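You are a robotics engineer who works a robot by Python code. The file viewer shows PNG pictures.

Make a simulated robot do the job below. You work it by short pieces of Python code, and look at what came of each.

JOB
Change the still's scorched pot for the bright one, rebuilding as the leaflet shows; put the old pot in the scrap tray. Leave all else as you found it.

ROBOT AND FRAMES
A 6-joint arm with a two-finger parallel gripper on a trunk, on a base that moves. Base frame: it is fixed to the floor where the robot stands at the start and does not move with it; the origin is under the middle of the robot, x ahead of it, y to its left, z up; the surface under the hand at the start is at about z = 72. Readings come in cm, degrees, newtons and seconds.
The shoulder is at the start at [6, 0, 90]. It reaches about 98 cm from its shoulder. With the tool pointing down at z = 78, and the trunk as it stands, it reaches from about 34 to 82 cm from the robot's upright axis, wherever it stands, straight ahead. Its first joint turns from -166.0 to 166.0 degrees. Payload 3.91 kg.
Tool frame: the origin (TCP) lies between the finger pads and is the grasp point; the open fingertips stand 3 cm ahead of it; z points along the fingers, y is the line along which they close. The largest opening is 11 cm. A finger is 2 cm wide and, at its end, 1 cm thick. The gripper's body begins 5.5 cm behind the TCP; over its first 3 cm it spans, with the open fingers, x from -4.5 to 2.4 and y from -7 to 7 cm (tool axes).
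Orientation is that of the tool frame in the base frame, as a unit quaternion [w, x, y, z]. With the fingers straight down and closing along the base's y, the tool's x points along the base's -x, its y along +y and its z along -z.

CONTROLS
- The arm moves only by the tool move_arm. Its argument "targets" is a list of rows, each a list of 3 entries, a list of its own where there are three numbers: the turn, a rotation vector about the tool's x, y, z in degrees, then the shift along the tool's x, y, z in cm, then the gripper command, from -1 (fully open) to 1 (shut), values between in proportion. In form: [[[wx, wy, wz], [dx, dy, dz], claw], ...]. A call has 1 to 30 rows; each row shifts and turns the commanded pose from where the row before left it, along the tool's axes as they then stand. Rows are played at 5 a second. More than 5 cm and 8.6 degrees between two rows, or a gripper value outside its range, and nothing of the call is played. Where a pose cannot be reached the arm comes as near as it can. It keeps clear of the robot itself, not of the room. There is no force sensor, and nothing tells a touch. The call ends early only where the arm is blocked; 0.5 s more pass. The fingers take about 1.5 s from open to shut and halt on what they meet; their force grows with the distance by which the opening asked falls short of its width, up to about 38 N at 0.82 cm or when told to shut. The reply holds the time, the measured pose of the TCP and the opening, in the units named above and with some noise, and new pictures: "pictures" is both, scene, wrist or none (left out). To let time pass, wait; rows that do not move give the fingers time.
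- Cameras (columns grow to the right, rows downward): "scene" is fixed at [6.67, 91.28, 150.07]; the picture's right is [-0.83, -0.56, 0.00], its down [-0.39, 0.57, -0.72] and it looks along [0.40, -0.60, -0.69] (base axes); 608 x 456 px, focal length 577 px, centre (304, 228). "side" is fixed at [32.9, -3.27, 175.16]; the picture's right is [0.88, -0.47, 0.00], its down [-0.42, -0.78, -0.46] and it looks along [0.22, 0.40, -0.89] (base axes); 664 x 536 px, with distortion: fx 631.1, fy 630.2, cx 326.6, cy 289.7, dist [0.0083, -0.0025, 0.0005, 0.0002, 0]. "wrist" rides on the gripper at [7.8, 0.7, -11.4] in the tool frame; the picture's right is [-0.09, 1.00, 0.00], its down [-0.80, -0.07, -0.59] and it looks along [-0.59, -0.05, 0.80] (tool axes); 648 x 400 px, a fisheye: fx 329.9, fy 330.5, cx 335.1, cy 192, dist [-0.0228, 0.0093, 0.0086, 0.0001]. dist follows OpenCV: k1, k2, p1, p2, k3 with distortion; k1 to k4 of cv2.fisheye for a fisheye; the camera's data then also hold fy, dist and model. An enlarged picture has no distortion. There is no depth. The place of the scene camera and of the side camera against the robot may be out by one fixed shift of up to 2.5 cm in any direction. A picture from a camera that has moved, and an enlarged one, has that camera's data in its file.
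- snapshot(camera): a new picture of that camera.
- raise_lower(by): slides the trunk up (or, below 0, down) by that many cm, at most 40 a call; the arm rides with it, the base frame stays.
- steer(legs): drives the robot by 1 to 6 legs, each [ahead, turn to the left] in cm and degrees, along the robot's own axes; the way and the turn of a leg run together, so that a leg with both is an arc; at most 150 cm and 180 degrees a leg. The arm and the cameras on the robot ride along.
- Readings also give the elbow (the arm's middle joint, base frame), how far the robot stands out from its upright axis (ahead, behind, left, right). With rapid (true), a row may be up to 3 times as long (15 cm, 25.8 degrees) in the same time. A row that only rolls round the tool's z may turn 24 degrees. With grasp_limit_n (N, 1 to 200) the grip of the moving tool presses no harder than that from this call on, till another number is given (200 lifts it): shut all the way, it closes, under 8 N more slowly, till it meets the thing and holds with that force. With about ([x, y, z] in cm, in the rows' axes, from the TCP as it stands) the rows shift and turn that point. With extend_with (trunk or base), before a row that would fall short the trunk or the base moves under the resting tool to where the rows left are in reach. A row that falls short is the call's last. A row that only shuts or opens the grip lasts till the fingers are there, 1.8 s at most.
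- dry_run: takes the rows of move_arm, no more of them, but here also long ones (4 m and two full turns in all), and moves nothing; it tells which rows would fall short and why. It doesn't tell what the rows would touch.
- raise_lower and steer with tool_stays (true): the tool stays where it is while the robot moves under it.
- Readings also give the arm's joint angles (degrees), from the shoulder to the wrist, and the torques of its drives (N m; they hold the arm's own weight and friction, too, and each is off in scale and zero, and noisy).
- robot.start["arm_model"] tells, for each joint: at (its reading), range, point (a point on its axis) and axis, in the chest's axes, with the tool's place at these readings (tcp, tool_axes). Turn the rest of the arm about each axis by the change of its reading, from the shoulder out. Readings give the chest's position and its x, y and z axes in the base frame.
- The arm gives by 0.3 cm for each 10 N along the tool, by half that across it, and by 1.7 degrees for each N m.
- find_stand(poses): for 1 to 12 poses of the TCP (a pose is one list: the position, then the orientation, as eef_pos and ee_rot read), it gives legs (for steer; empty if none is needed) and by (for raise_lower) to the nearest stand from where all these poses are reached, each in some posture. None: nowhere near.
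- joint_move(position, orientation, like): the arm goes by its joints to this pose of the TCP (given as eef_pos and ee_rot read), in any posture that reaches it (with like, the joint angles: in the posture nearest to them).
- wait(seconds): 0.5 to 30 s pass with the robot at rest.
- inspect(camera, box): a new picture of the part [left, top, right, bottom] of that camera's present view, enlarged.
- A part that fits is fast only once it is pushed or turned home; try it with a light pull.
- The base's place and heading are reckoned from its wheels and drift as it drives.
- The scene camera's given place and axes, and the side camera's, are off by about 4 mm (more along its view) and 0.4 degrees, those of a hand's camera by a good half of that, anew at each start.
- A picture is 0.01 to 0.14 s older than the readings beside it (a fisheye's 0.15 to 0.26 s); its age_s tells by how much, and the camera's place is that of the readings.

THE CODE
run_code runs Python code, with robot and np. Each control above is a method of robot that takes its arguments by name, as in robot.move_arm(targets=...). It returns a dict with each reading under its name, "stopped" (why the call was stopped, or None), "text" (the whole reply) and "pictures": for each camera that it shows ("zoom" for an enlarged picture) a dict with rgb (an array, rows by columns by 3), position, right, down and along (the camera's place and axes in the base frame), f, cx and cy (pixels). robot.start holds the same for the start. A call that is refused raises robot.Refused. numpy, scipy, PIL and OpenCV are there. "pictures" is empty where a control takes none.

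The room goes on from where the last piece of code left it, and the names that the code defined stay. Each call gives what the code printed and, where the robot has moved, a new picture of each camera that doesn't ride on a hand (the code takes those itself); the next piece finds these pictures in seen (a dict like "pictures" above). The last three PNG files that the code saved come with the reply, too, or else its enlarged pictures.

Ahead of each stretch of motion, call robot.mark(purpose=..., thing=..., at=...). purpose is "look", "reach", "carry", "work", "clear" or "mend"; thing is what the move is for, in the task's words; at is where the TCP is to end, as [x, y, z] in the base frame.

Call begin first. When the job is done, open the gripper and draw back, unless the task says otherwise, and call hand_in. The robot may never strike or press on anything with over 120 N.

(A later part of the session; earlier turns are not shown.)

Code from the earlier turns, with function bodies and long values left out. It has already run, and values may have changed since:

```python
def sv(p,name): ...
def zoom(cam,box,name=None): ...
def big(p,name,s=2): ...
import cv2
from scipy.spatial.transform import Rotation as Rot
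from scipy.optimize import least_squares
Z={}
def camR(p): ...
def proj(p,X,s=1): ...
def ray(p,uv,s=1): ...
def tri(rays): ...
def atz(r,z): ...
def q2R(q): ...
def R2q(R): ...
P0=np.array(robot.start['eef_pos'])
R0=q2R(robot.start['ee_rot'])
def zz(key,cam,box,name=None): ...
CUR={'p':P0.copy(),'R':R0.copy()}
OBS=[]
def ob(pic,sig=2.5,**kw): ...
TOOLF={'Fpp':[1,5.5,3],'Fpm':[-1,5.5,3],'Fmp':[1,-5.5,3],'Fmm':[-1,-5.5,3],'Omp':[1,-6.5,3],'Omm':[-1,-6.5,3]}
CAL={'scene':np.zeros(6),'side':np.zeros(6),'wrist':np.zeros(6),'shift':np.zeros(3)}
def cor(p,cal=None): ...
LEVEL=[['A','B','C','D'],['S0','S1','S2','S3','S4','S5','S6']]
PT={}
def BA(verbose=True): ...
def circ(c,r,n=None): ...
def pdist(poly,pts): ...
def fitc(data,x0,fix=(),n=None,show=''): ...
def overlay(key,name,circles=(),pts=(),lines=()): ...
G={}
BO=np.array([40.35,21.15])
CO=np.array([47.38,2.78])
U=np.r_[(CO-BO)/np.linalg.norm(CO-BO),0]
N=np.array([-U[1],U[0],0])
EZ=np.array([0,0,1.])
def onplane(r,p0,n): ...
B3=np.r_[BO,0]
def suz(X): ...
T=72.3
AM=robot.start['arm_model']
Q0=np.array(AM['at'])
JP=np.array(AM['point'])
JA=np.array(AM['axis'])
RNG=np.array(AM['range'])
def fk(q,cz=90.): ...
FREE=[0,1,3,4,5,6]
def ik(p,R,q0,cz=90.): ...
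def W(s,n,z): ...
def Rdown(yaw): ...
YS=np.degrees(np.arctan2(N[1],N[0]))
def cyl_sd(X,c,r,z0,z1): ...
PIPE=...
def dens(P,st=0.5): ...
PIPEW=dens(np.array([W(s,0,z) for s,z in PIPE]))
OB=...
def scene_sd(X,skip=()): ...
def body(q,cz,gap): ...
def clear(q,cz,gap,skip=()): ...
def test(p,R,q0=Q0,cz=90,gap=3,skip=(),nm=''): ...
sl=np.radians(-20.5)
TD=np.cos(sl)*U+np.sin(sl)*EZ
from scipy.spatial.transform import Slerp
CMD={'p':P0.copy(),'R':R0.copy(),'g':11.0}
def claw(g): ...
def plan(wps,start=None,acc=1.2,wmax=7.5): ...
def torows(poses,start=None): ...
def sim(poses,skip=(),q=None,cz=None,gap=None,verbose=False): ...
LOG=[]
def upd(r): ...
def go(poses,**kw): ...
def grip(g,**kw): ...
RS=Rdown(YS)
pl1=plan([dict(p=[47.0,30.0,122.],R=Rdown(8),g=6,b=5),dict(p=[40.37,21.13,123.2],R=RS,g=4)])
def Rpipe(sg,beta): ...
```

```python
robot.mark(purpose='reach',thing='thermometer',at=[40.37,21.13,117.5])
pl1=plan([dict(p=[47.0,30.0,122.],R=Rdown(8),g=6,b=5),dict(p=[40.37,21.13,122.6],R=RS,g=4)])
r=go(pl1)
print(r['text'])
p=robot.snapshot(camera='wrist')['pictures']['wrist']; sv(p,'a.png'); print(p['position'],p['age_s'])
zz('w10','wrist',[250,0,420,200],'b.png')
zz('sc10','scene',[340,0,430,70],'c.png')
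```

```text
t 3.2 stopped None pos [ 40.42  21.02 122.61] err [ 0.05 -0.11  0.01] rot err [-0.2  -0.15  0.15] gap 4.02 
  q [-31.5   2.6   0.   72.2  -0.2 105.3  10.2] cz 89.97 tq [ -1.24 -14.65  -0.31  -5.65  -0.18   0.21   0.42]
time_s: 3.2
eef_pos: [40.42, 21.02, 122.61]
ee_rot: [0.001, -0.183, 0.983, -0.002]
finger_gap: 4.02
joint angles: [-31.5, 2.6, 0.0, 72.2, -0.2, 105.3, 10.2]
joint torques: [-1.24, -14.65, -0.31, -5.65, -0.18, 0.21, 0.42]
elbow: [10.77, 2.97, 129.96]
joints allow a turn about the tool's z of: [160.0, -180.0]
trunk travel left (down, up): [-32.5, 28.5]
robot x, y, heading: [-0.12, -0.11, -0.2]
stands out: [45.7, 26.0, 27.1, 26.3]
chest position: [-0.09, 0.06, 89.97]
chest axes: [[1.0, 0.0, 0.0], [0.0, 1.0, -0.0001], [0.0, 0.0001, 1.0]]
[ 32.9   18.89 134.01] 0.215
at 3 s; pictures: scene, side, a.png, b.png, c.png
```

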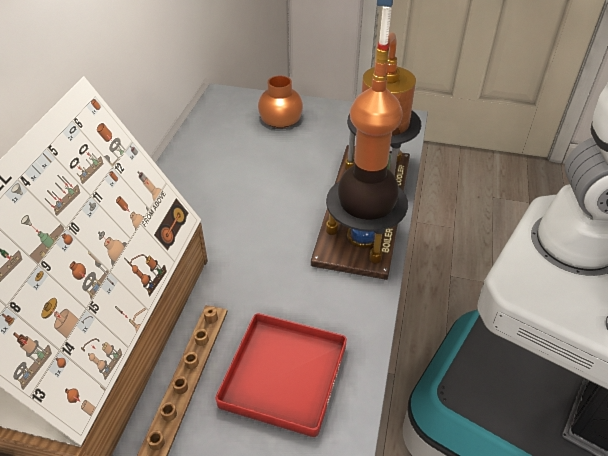

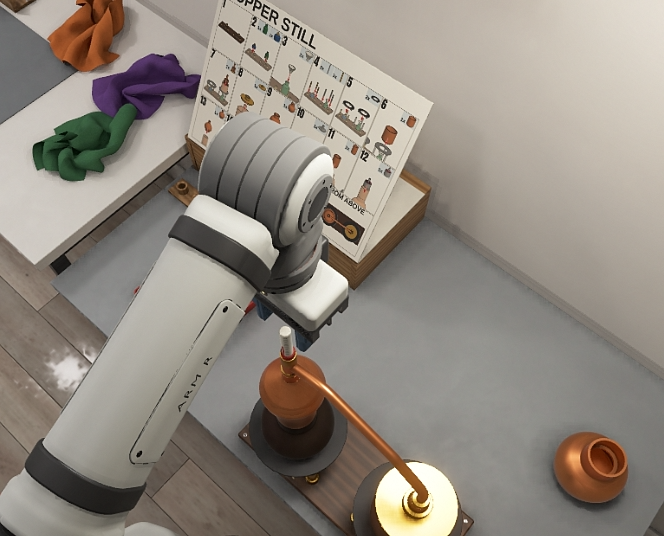

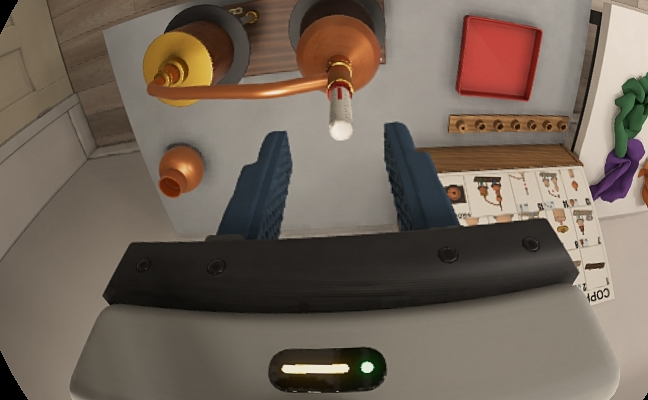

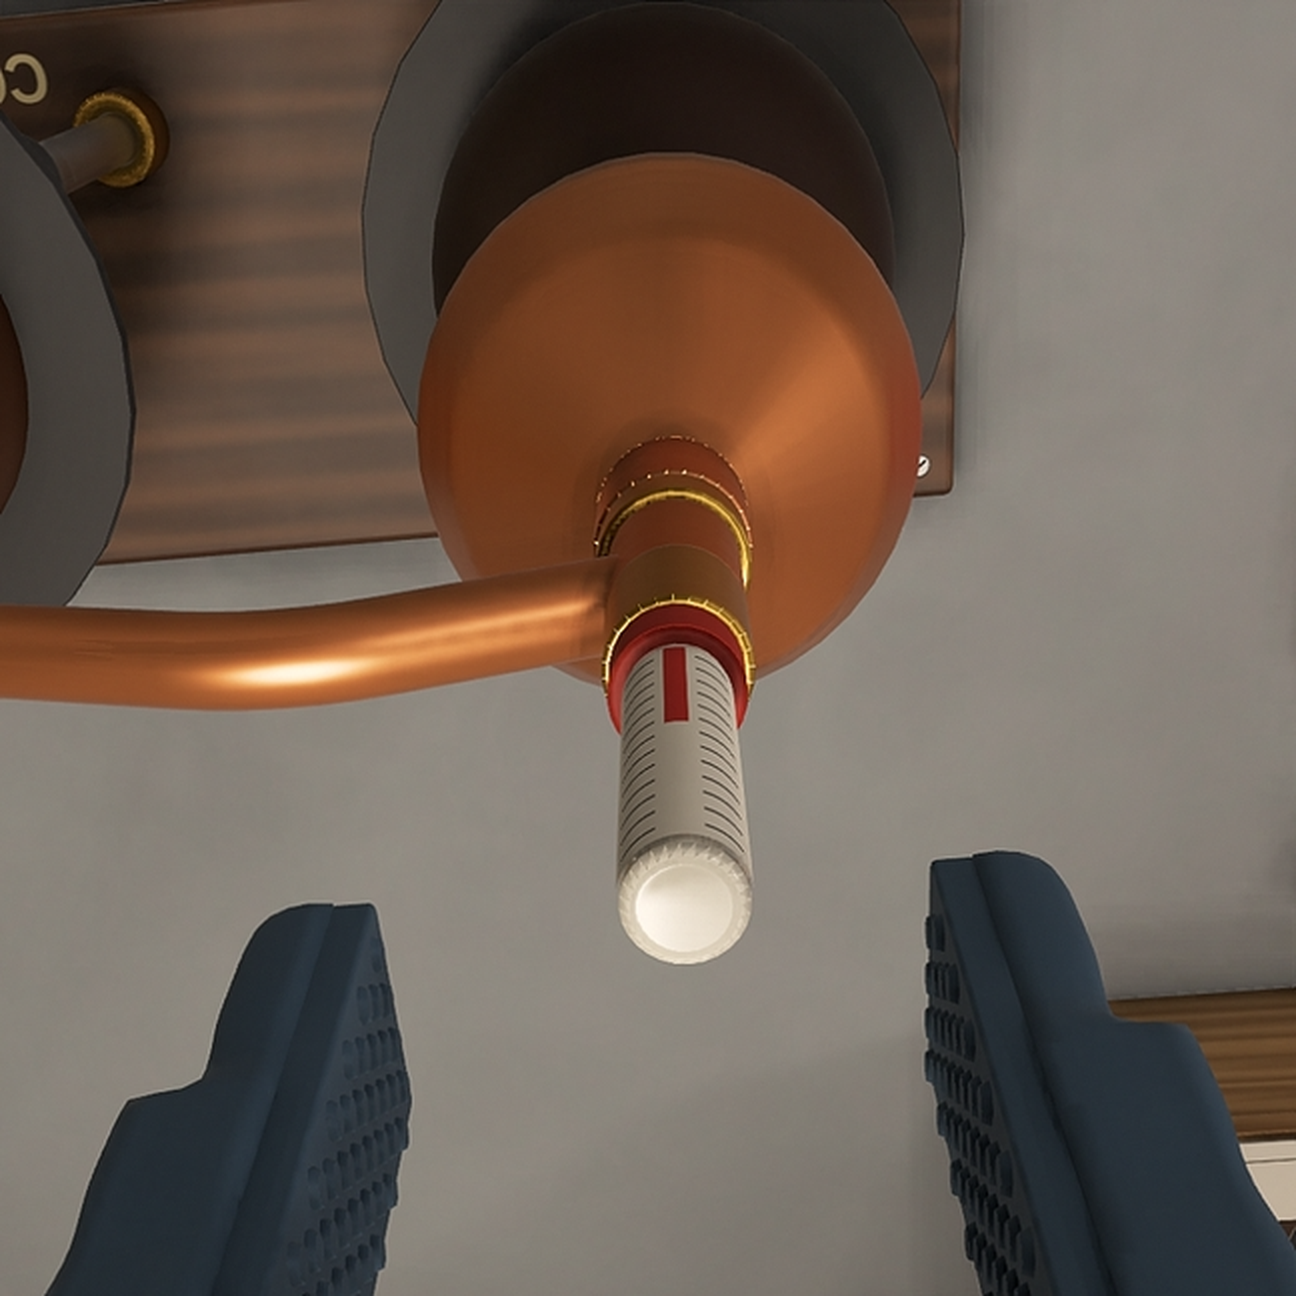

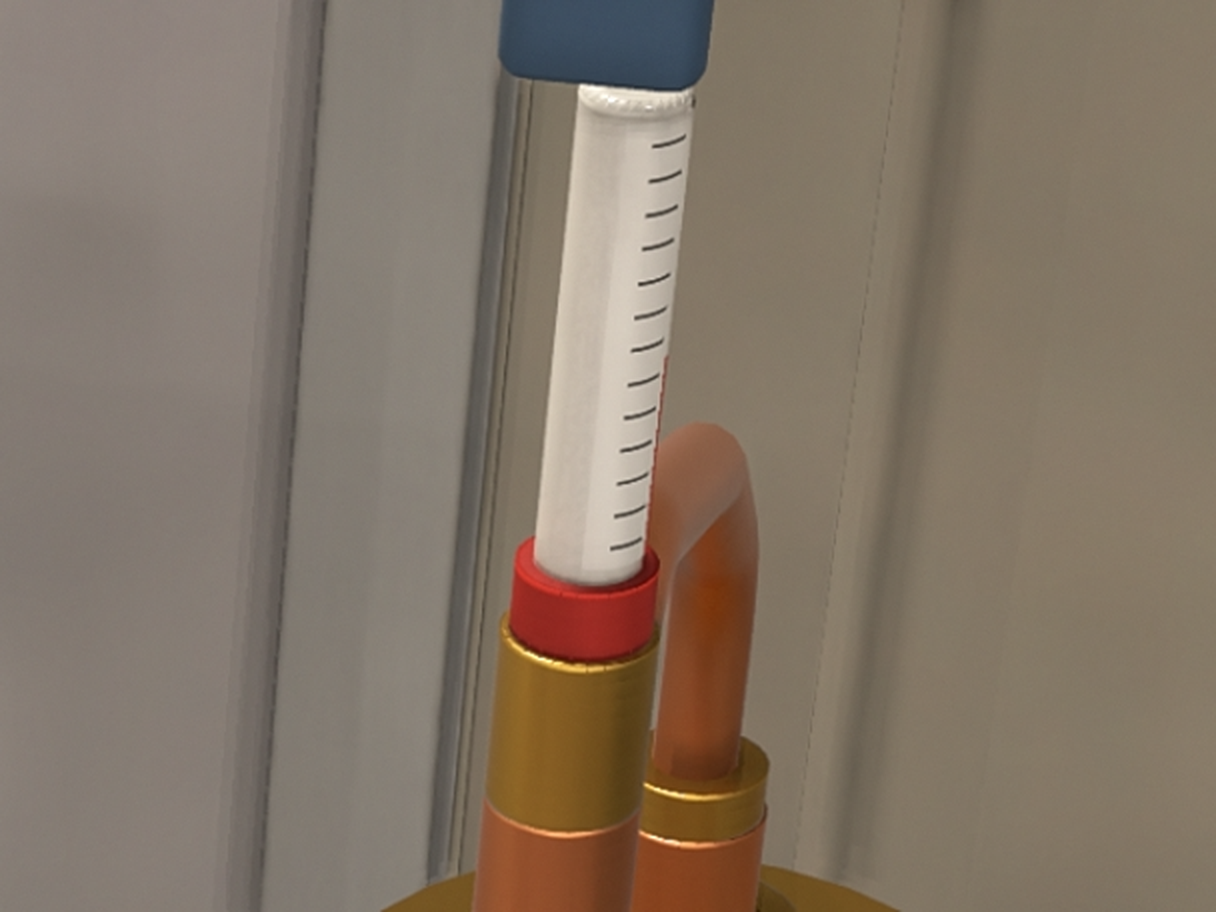

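```python
zz('w11','wrist',[420,90,590,200],'a.png')
zz('w12','wrist',[135,20,300,130],'b.png')
zz('w13','wrist',[200,0,400,40],'c.png')
for k in ['w10','w11','w12','w13']:
    print(k,{f:proj(cor(Z[k]),PT[f],2)[0].round(0) for f in PT if (np.abs(proj(cor(Z[k]),PT[f],2)[0]-648)<648).all()})
```

```text
w10 {'B': array([933., 460.]), 'BX': array([1031.,  998.]), 'LF': array([1107., 1168.]), 'LS': array([1139., 1231.]), 'TH': array([696., 896.])}
w11 {'LS': array([  6., 952.]), 'S0': array([266., 616.]), 'S1': array([388., 606.]), 'S2': array([512., 596.]), 'S3': array([634., 587.]), 'S4': array([759., 578.]), 'S5': array([884., 570.]), 'S6': array([1009.,  560.])}
w12 {'C': array([481., 267.]), 'D': array([662., 757.])}
w13 {'A': array([1170.,  475.]), 'B': array([1167.,  960.]), 'D': array([ 106., 1054.])}
at 3 s; pictures: a.png, b.png, c.png
```

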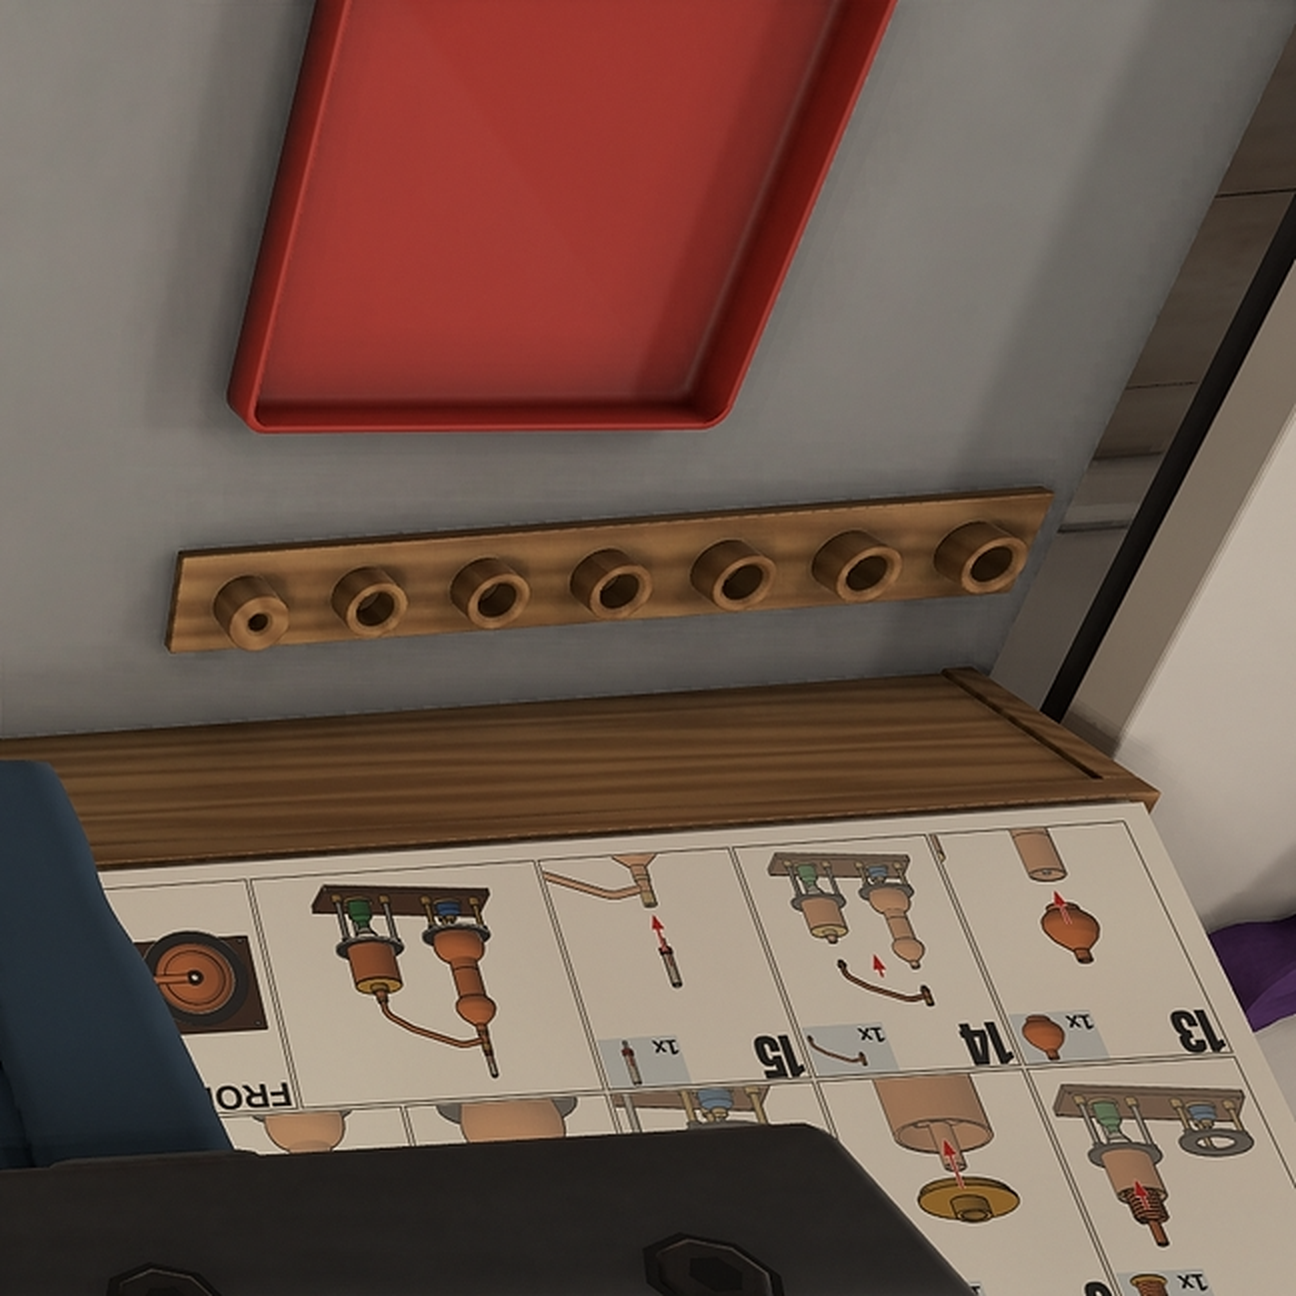

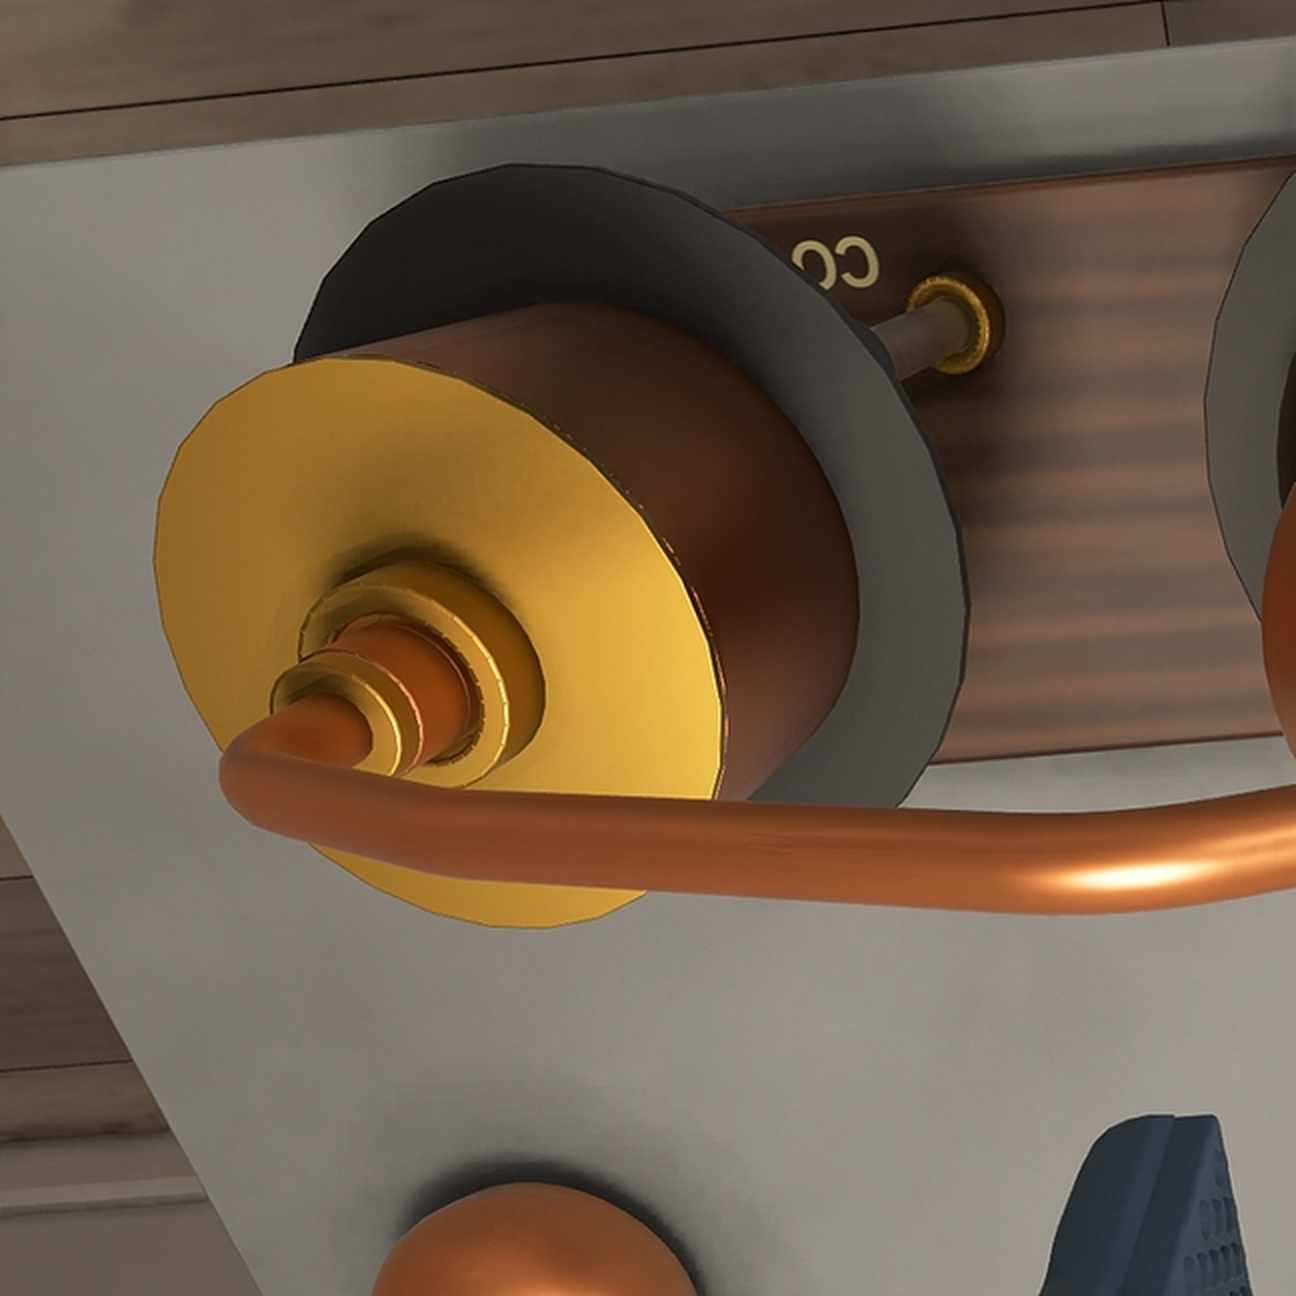

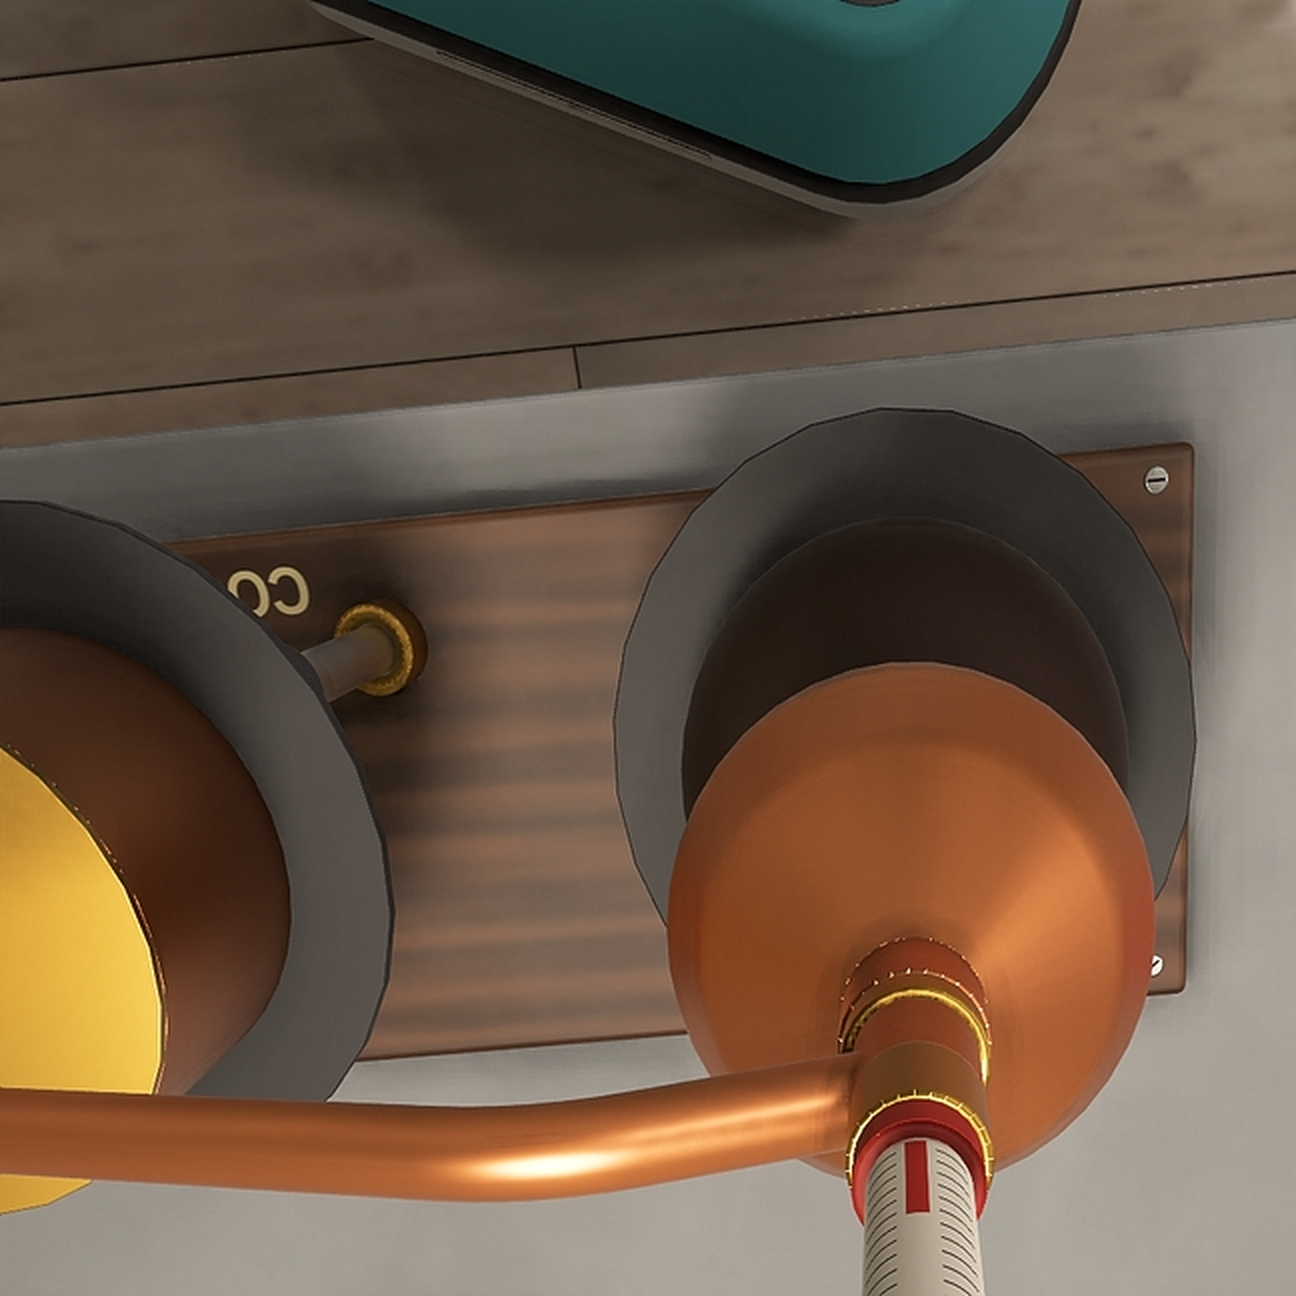

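```python
for k in ['w1','w10','w11']:
    p=Z[k];tp,tR=p['tool']; print(k,tR.T@(np.array(p['position'])-tp),(camR(p)@tR).round(4).tolist())
for k in Z:
    Z[k]['stop']=1 if k in ('w10','w11','w12','w13','sc10') else 0
STOP={}
def zz(key,cam,box,name=None):
    p=dict(zoom(cam,box)); p['cam']=cam; p['tool']=(CUR['p'].copy(),CUR['R'].copy()); p['stop']=len(LOG); p['gap']=CUR['gap']
    Z[key]=p
    if name: big(p,name)
    return p
def cor(p,cal=None,stops=None):
    cal=cal or CAL; stops=STOP if stops is None else stops
    c=p['cam']; q=dict(p); R=camR(p); d=cal[c]
    if c=='wrist':
        tp,Rt=p['tool']; pos=np.array(p['position'])+Rt@d[:3]
        R2=Rot.from_rotvec(np.radians(d[3:])).as_matrix()@R
        e=stops.get(p.get('stop'))
        if e is not None:
            E=Rot.from_rotvec(np.radians(e[3:])).as_matrix(); pos=pos+e[:3]; R2=R2@E.T
    else:
        pos=np.array(p['position'])+d[:3]+cal['shift']; R2=Rot.from_rotvec(np.radians(d[3:])).as_matrix()@R
    q['position']=pos; q['right'],q['down'],q['along']=R2
    return q
ob('w10',TH=(685,908),B=(922,466))
ob('w13',A=(1156,480),B=(1154,966))
ob('w11',S0=(258,622),S1=(376,607),S2=(497,598),S3=(619,589),S4=(743,580),S5=(867,572),S6=(992,563))
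ob('si_c',D=(1243,895)); ob('si_j',TH=(544,158))
for k in ['w10','w11']: print(k,[(f,proj(cor(Z[k]),Z[k]['tool'][0]+Z[k]['tool'][1]@np.array(v),2)[0].round(0)) for f,v in dict(a=[1,2.01,3],b=[1,-2.01,3],c=[-1,2.01,3],d=[-1,-2.01,3]).items()])
```

```text
w1 [  7.95    0.897 -11.492] [[-0.0879, 0.9961, -0.0008], [-0.8016, -0.0712, -0.5936], [-0.5913, -0.0516, 0.8048]]
w10 [  7.769   0.67  -11.413] [[-0.0868, 0.9962, 0.0], [-0.8019, -0.0698, -0.5933], [-0.5911, -0.0515, 0.805]]
w11 [  7.769   0.67  -11.413] [[-0.0868, 0.9962, 0.0], [-0.8019, -0.0698, -0.5933], [-0.5911, -0.0515, 0.805]]
w10 [('a', array([929., 840.])), ('b', array([428., 880.])), ('c', array([ 928., 1058.])), ('d', array([ 464., 1091.]))]
w11 [('a', array([-186.,  594.])), ('b', array([-645.,  630.])), ('c', array([-188.,  793.])), ('d', array([-613.,  824.]))]
at 3 s; pictures: none, as the robot has not moved
```

```python
r=robot.wait(seconds=0.5); upd(r)
zz('w14','wrist',[250,0,420,200],'a.png')
print(Z['w14']['position'],Z['w14']['age_s'])
```

```text
t 3.7 stopped None pos [ 40.43  21.01 122.61] err [ 0.06 -0.12  0.01] rot err [-0.2  -0.15  0.15] gap 4.02 
  q [-31.5   2.6   0.   72.2  -0.2 105.2  10.3] cz 89.97 tq [ -1.11 -13.95  -0.26  -5.98  -0.12   0.19   0.41]
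[ 32.91  18.89 134.01] 0.227
at 4 s; pictures: scene, side, a.png
```

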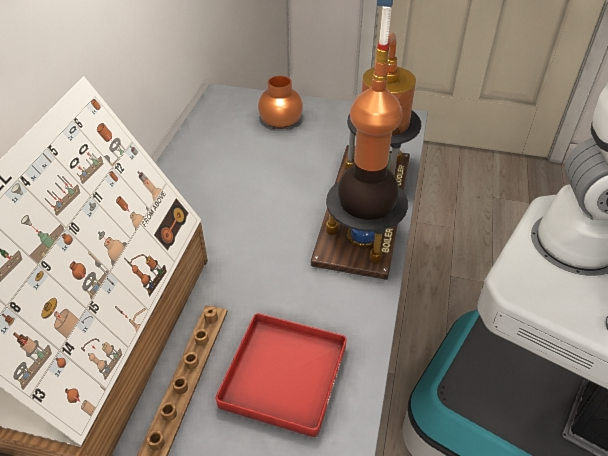

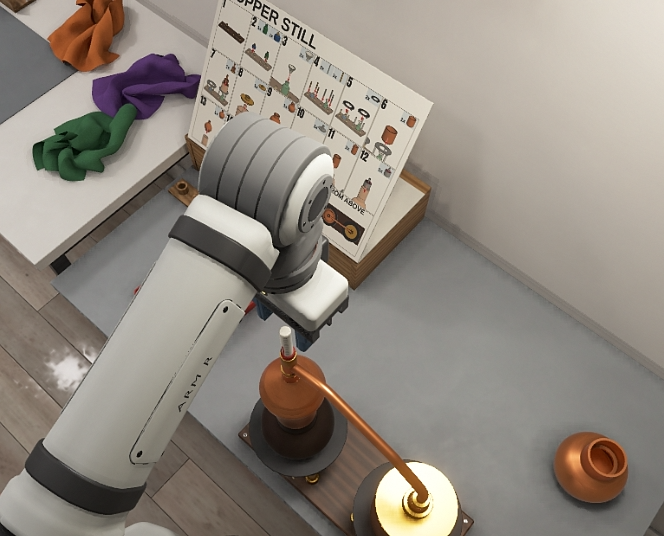

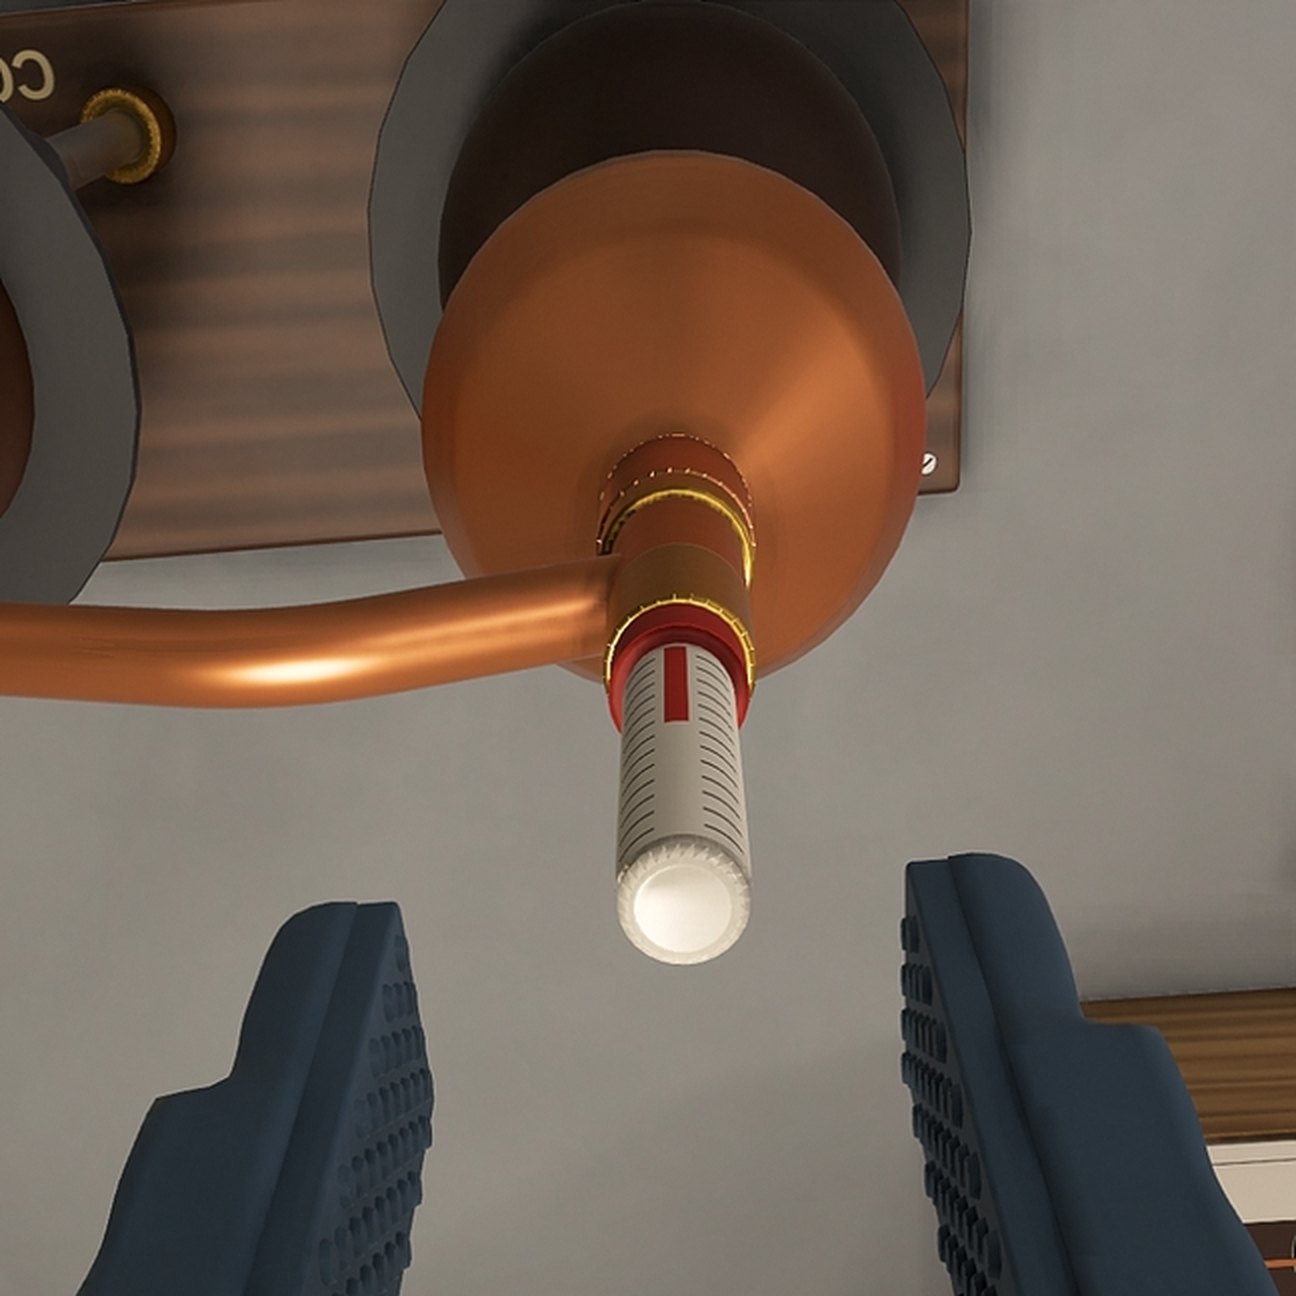

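```python
WP=np.array([7.775,0.675,-11.41]); WR=camR(Z['w14'])@Z['w14']['tool'][1]
def gray(p): return cv2.cvtColor(np.asarray(p['rgb']).astype(np.uint8),cv2.COLOR_RGB2GRAY).astype(np.float32)
def g2(p): return cv2.resize(gray(p),None,fx=2,fy=2,interpolation=cv2.INTER_CUBIC)
def match(pa,pb,uv,h=24,sr=30,guess=None):
    A=g2(pa);B=g2(pb);u,v=int(round(uv[0])),int(round(uv[1])); gu,gv=(u,v) if guess is None else (int(guess[0]),int(guess[1]))
    t=A[v-h:v+h+1,u-h:u+h+1]; x0=max(0,gu-h-sr);y0=max(0,gv-h-sr); s=B[y0:gv+h+sr+1,x0:gu+h+sr+1]
    m=cv2.matchTemplate(s,t,cv2.TM_CCOEFF_NORMED); _,mx,_,l=cv2.minMaxLoc(m)
    return np.array([x0+l[0]+h+uv[0]-u,y0+l[1]+h+uv[1]-v]),mx
old={k:Z[k] for k in ['w10','w11','w12','w13']}
zz('w10','wrist',[250,0,420,200]);zz('w11','wrist',[420,90,590,200]);zz('w12','wrist',[135,20,300,130]);zz('w13','wrist',[200,0,400,40])
for i,(p,f,uv,s) in enumerate(OBS):
    if p in old:
        n,mx=match(old[p],Z[p],uv,h=14 if f=='B' else (60 if f=='TH' else 24)); print(p,f,uv,n,round(mx,2)); OBS[i]=(p,f,n,s)
TOOLF.update(F4pp=[1,2.01,3],F4mp=[1,-2.01,3]); ob('w14',4,F4pp=(906,860),F4mp=(398,901))
def toolpose(p,stops=None):
    stops=STOP if stops is None else stops
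    tp,tR=p['tool']; e=stops.get(p.get('stop'))
    if e is None: return tp,tR
    return tp+e[:3],Rot.from_rotvec(np.radians(e[3:])).as_matrix()@tR
def cor(p,cal=None,stops=None):
    cal=cal or CAL; c=p['cam']; q=dict(p); d=cal[c]; D=Rot.from_rotvec(np.radians(d[3:])).as_matrix()
    if c=='wrist':
        tp,Rt=toolpose(p,stops); pos=tp+Rt@(WP+d[:3]); R2=D@WR@Rt.T
    else:
        pos=np.array(p['position'])+d[:3]+cal['shift']; R2=D@camR(p)
    q['position']=pos; q['right'],q['down'],q['along']=R2
    return q
SPR={0:np.array([.15]*3+[.2]*3)}
def BA(verbose=True,only=None):
    names=sorted({f for _,f,_,_ in OBS if f not in TOOLF})
    sts=sorted({Z[p]['stop'] for p,f,_,_ in OBS if Z[p]['cam']=='wrist' or f in TOOLF})
    X0=[]
    for f in names:
        if f in PT: X0.append(PT[f]); continue
        rs=[ray(cor(Z[p]),uv,2) for p,ff,uv,s in OBS if ff==f]
        os_=np.array([r[0] for r in rs])
        X0.append(tri(rs)[0] if np.ptp(os_,axis=0).max()>3 else atz(rs[0],74))
    k=21+6*len(sts)
    x0=np.r_[CAL['scene'],CAL['side'],CAL['wrist'],CAL['shift'],np.ravel([STOP.get(s,np.zeros(6)) for s in sts]),np.ravel(X0)]
    def un(x): return {'scene':x[:6],'side':x[6:12],'wrist':x[12:18],'shift':x[18:21]},dict(zip(sts,x[21:k].reshape(-1,6))),dict(zip(names,x[k:].reshape(-1,3)))
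    RC={'scene':camR(Z['g_sc']),'side':camR(Z['g_si']),'wrist':WR}
    byp={}
    for i,o in enumerate(OBS): byp.setdefault(o[0],[]).append(i)
    def res(x):
        cal,st,P=un(x); ro=np.zeros((len(OBS),2))
        for p,ii in byp.items():
            c=cor(Z[p],cal,st); X=[]
            for i in ii:
                f=OBS[i][1]
                if f in P: X.append(P[f])
                else:
                    tp,tR=toolpose(Z[p],st); X.append(tp+tR@np.array(TOOLF[f]))
            ro[ii]=(proj(c,X,2)-np.array([OBS[i][2] for i in ii]))/np.array([OBS[i][3] for i in ii])[:,None]
        r=list(ro.ravel())
        for c,kk in [('scene',1),('side',1),('wrist',.6)]:
            r+=list(RC[c]@cal[c][:3]/(kk*np.array([.3,.3,1.])))+list(cal[c][3:]/(.3*kk))
        r+=list(cal['shift']/1.4)
        for s in sts: r+=list(st[s]/SPR.get(s,np.array([.04]*3+[.06]*3)))
        for g in LEVEL:
            z=np.array([P[f][2] for f in g]); r+=list((z-z.mean())/0.02)
        r.append((P['BX'][2]-72)/0.5)
        return np.array(r)
    s=least_squares(res,x0)
    cal,st,P=un(s.x); CAL.update(cal); PT.update(P); STOP.update(st)
    if verbose:
        print('cost',s.cost,CAL,'\n',st)
        cov=np.linalg.inv(s.jac.T@s.jac); sd=np.sqrt(np.diag(cov))[k:].reshape(-1,3)
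        for f,e in zip(names,sd):
            if only is None or f in only: print(f,P[f],e)
        for i,(p,f,uv,sg) in enumerate(OBS):
            e=s.fun[2*i:2*i+2]*sg
            if np.linalg.norm(e)>1.5*sg: print('res',p,f,e)
LEVEL[1]=LEVEL[1][1:]
BA()
```

```text
w10 TH [685. 908.] [684. 908.] 0.99
w10 B [922. 466.] [928. 464.] 0.93
w13 A [1156.  480.] [1164.  477.] 0.96
w13 B [1154.  966.] [1160.  964.] 0.91
w11 S0 [258. 622.] [264. 622.] 0.99
w11 S1 [376. 607.] [383. 607.] 0.99
w11 S2 [497. 598.] [504. 598.] 0.99
w11 S3 [619. 589.] [627. 589.] 1.0
w11 S4 [743. 580.] [752. 580.] 0.99
w11 S5 [867. 572.] [876. 573.] 0.99
w11 S6 [992. 563.] [1002.  564.] 0.99
cost 12.896820237058302 {'scene': array([ 0.048, -0.035,  0.186,  0.052, -0.   ,  0.226]), 'side': array([ 0.091,  0.493, -0.94 ,  0.167, -0.153,  0.087]), 'wrist': array([-0.39 , -0.124,  0.688,  0.06 ,  0.015,  0.15 ]), 'shift': array([-0.769,  0.465,  0.92 ])} 
 {0: array([-0.045,  0.03 ,  0.023,  0.014, -0.026, -0.102]), 2: array([ 0.004, -0.003, -0.004, -0.007, -0.006,  0.005])}
A [32.835 26.161 74.088] [0.115 0.109 0.234]
B [44.552 30.656 74.088] [0.122 0.108 0.234]
BX [61.617 41.51  72.318] [0.174 0.138 0.256]
C [45.21  -6.343 74.087] [0.189 0.292 0.235]
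D [56.89  -1.395 74.086] [0.169 0.19  0.235]
LF [61.687 42.323 83.269] [0.156 0.123 0.2  ]
LS [62.522 43.401 85.296] [0.156 0.124 0.192]
S0 [51.93  51.512 74.913] [0.15  0.16  0.247]
S1 [50.35  55.67  74.501] [0.149 0.172 0.238]
S2 [48.741 59.861 74.498] [0.148 0.185 0.238]
S3 [47.151 63.981 74.497] [0.147 0.2   0.238]
S4 [45.563 68.155 74.497] [0.148 0.215 0.238]
S5 [44.006 72.331 74.501] [0.151 0.232 0.239]
S6 [42.413 76.457 74.499] [0.158 0.257 0.239]
TH [ 40.287  21.17  118.295] [0.072 0.049 0.127]
res w14 F4pp [-6.295 -0.636]
res w14 F4mp [ 6.285 -2.891]
at 4 s; pictures: 048_zoom.png, 049_zoom.png, 050_zoom.png
```

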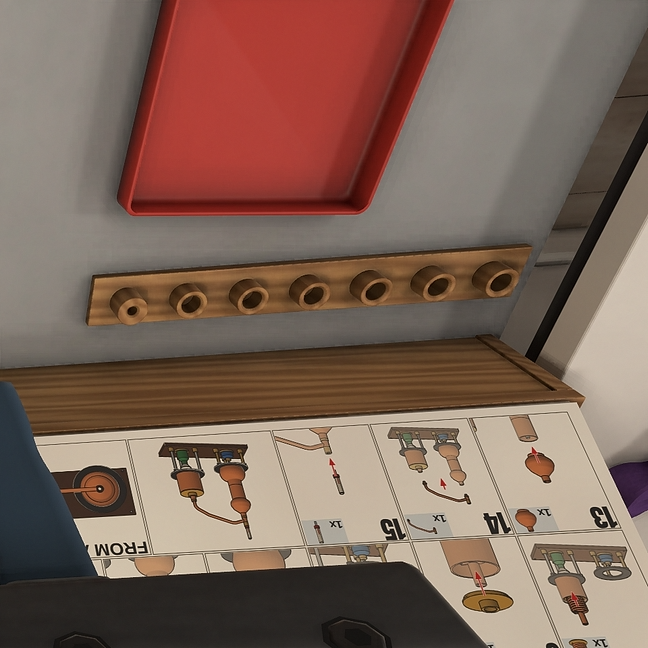

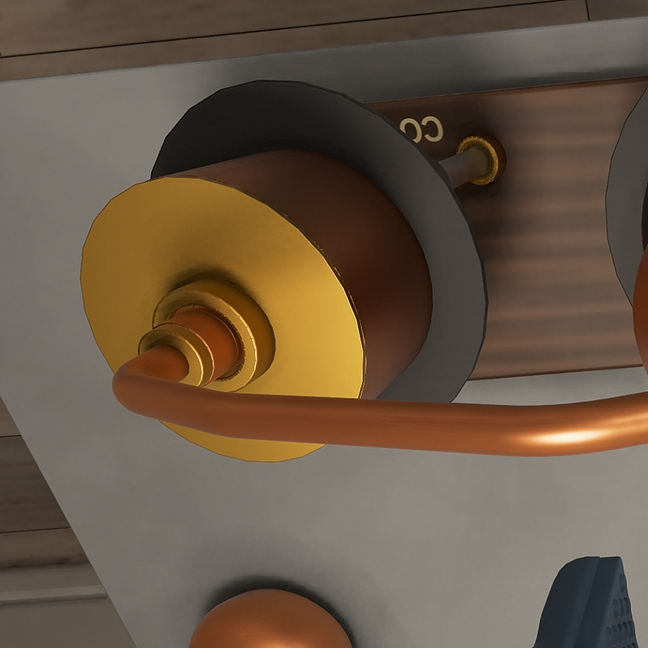

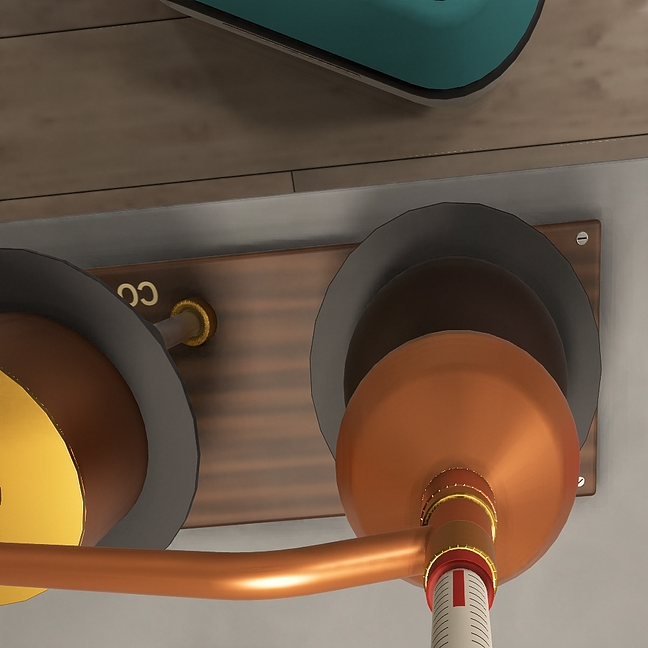

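```python
for k in ['Fpp','Fpm','Fmp','Fmm','F4pp','F4mp']: TOOLF[k][1]+=0.05*np.sign(TOOLF[k][1])
BA(only=['TH','S0','BX'])
def hold(n=1): return [(CMD['p'],CMD['R'],CMD['g'])]*n
def mv(wps,settle=1,**kw):
    pl=plan(wps); return go(pl+[pl[-1]]*settle,**kw)
th=PT['TH']
mv([dict(p=[th[0]-.04,th[1]+.09,117.5],g=2.6,v=2)])
print('thermo in tool',CUR['R'].T@(th-CUR['p']))
zz('w15','wrist',[270,70,410,230],'a.png')
```

```text
cost 8.266783414358612 {'scene': array([-0.098,  0.199,  0.36 , -0.   , -0.024,  0.213]), 'side': array([ 0.034,  0.276, -0.564,  0.162, -0.145,  0.077]), 'wrist': array([-0.324, -0.12 ,  0.562,  0.062,  0.009,  0.141]), 'shift': array([-0.776,  0.554,  0.868])} 
 {0: array([-0.037,  0.047, -0.007,  0.001, -0.035, -0.108]), 2: array([ 0.003, -0.004, -0.002, -0.002, -0.004,  0.006])}
BX [61.66  41.573 72.24 ] [0.174 0.138 0.256]
S0 [51.935 51.621 74.842] [0.15  0.161 0.247]
TH [ 40.255  21.162 118.355] [0.072 0.049 0.127]
code14:32: RuntimeWarning: divide by zero encountered in divide
  t=np.r_[0,np.cumsum(ds/((vl[1:]+vl[:-1])/2))]; k=int(np.ceil(t[-1]))
Traceback (most recent call last):
  File "code20", line 8, in <module>
    mv([dict(p=[th[0]-.04,th[1]+.09,117.5],g=2.6,v=2)])
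    ~~^^^^^^^^^^^^^^^^^^^^^^^^^^^^^^^^^^^^^^^^^^^^^^^^^
  File "code20", line 6, in mv
    pl=plan(wps); return go(pl+[pl[-1]]*settle,**kw)
  File "code14", line 32, in plan
    t=np.r_[0,np.cumsum(ds/((vl[1:]+vl[:-1])/2))]; k=int(np.ceil(t[-1]))
                                                     ~~~^^^^^^^^^^^^^^^^
OverflowError: cannot convert float infinity to integer
at 4 s; pictures: none, as the robot has not moved
```

```python
_plan=plan
def plan(wps,**kw):
    return _plan([dict(w,v=float(w.get('v',4.))) for w in wps],**kw)
th=PT['TH']
mv([dict(p=[th[0]-.03,th[1]+.08,117.5],g=2.6,v=2)])
print('thermo in tool',CUR['R'].T@(th-CUR['p']))
zz('w15','wrist',[270,70,410,230],'a.png')
```

```text
t 4.9 stopped None pos [ 40.17  21.3  117.45] err [-0.055  0.058 -0.05 ] rot err [0.3  0.29 0.15] gap 2.56 
  q [-31.7   0.3   0.   83.1   0.3  96.8  10.6] cz 89.98 tq [ -1.28 -13.64   0.01  -6.13  -0.15   0.2    0.42]
thermo in tool [-0.027 -0.154 -0.906]
at 5 s; pictures: scene, side, a.png
```

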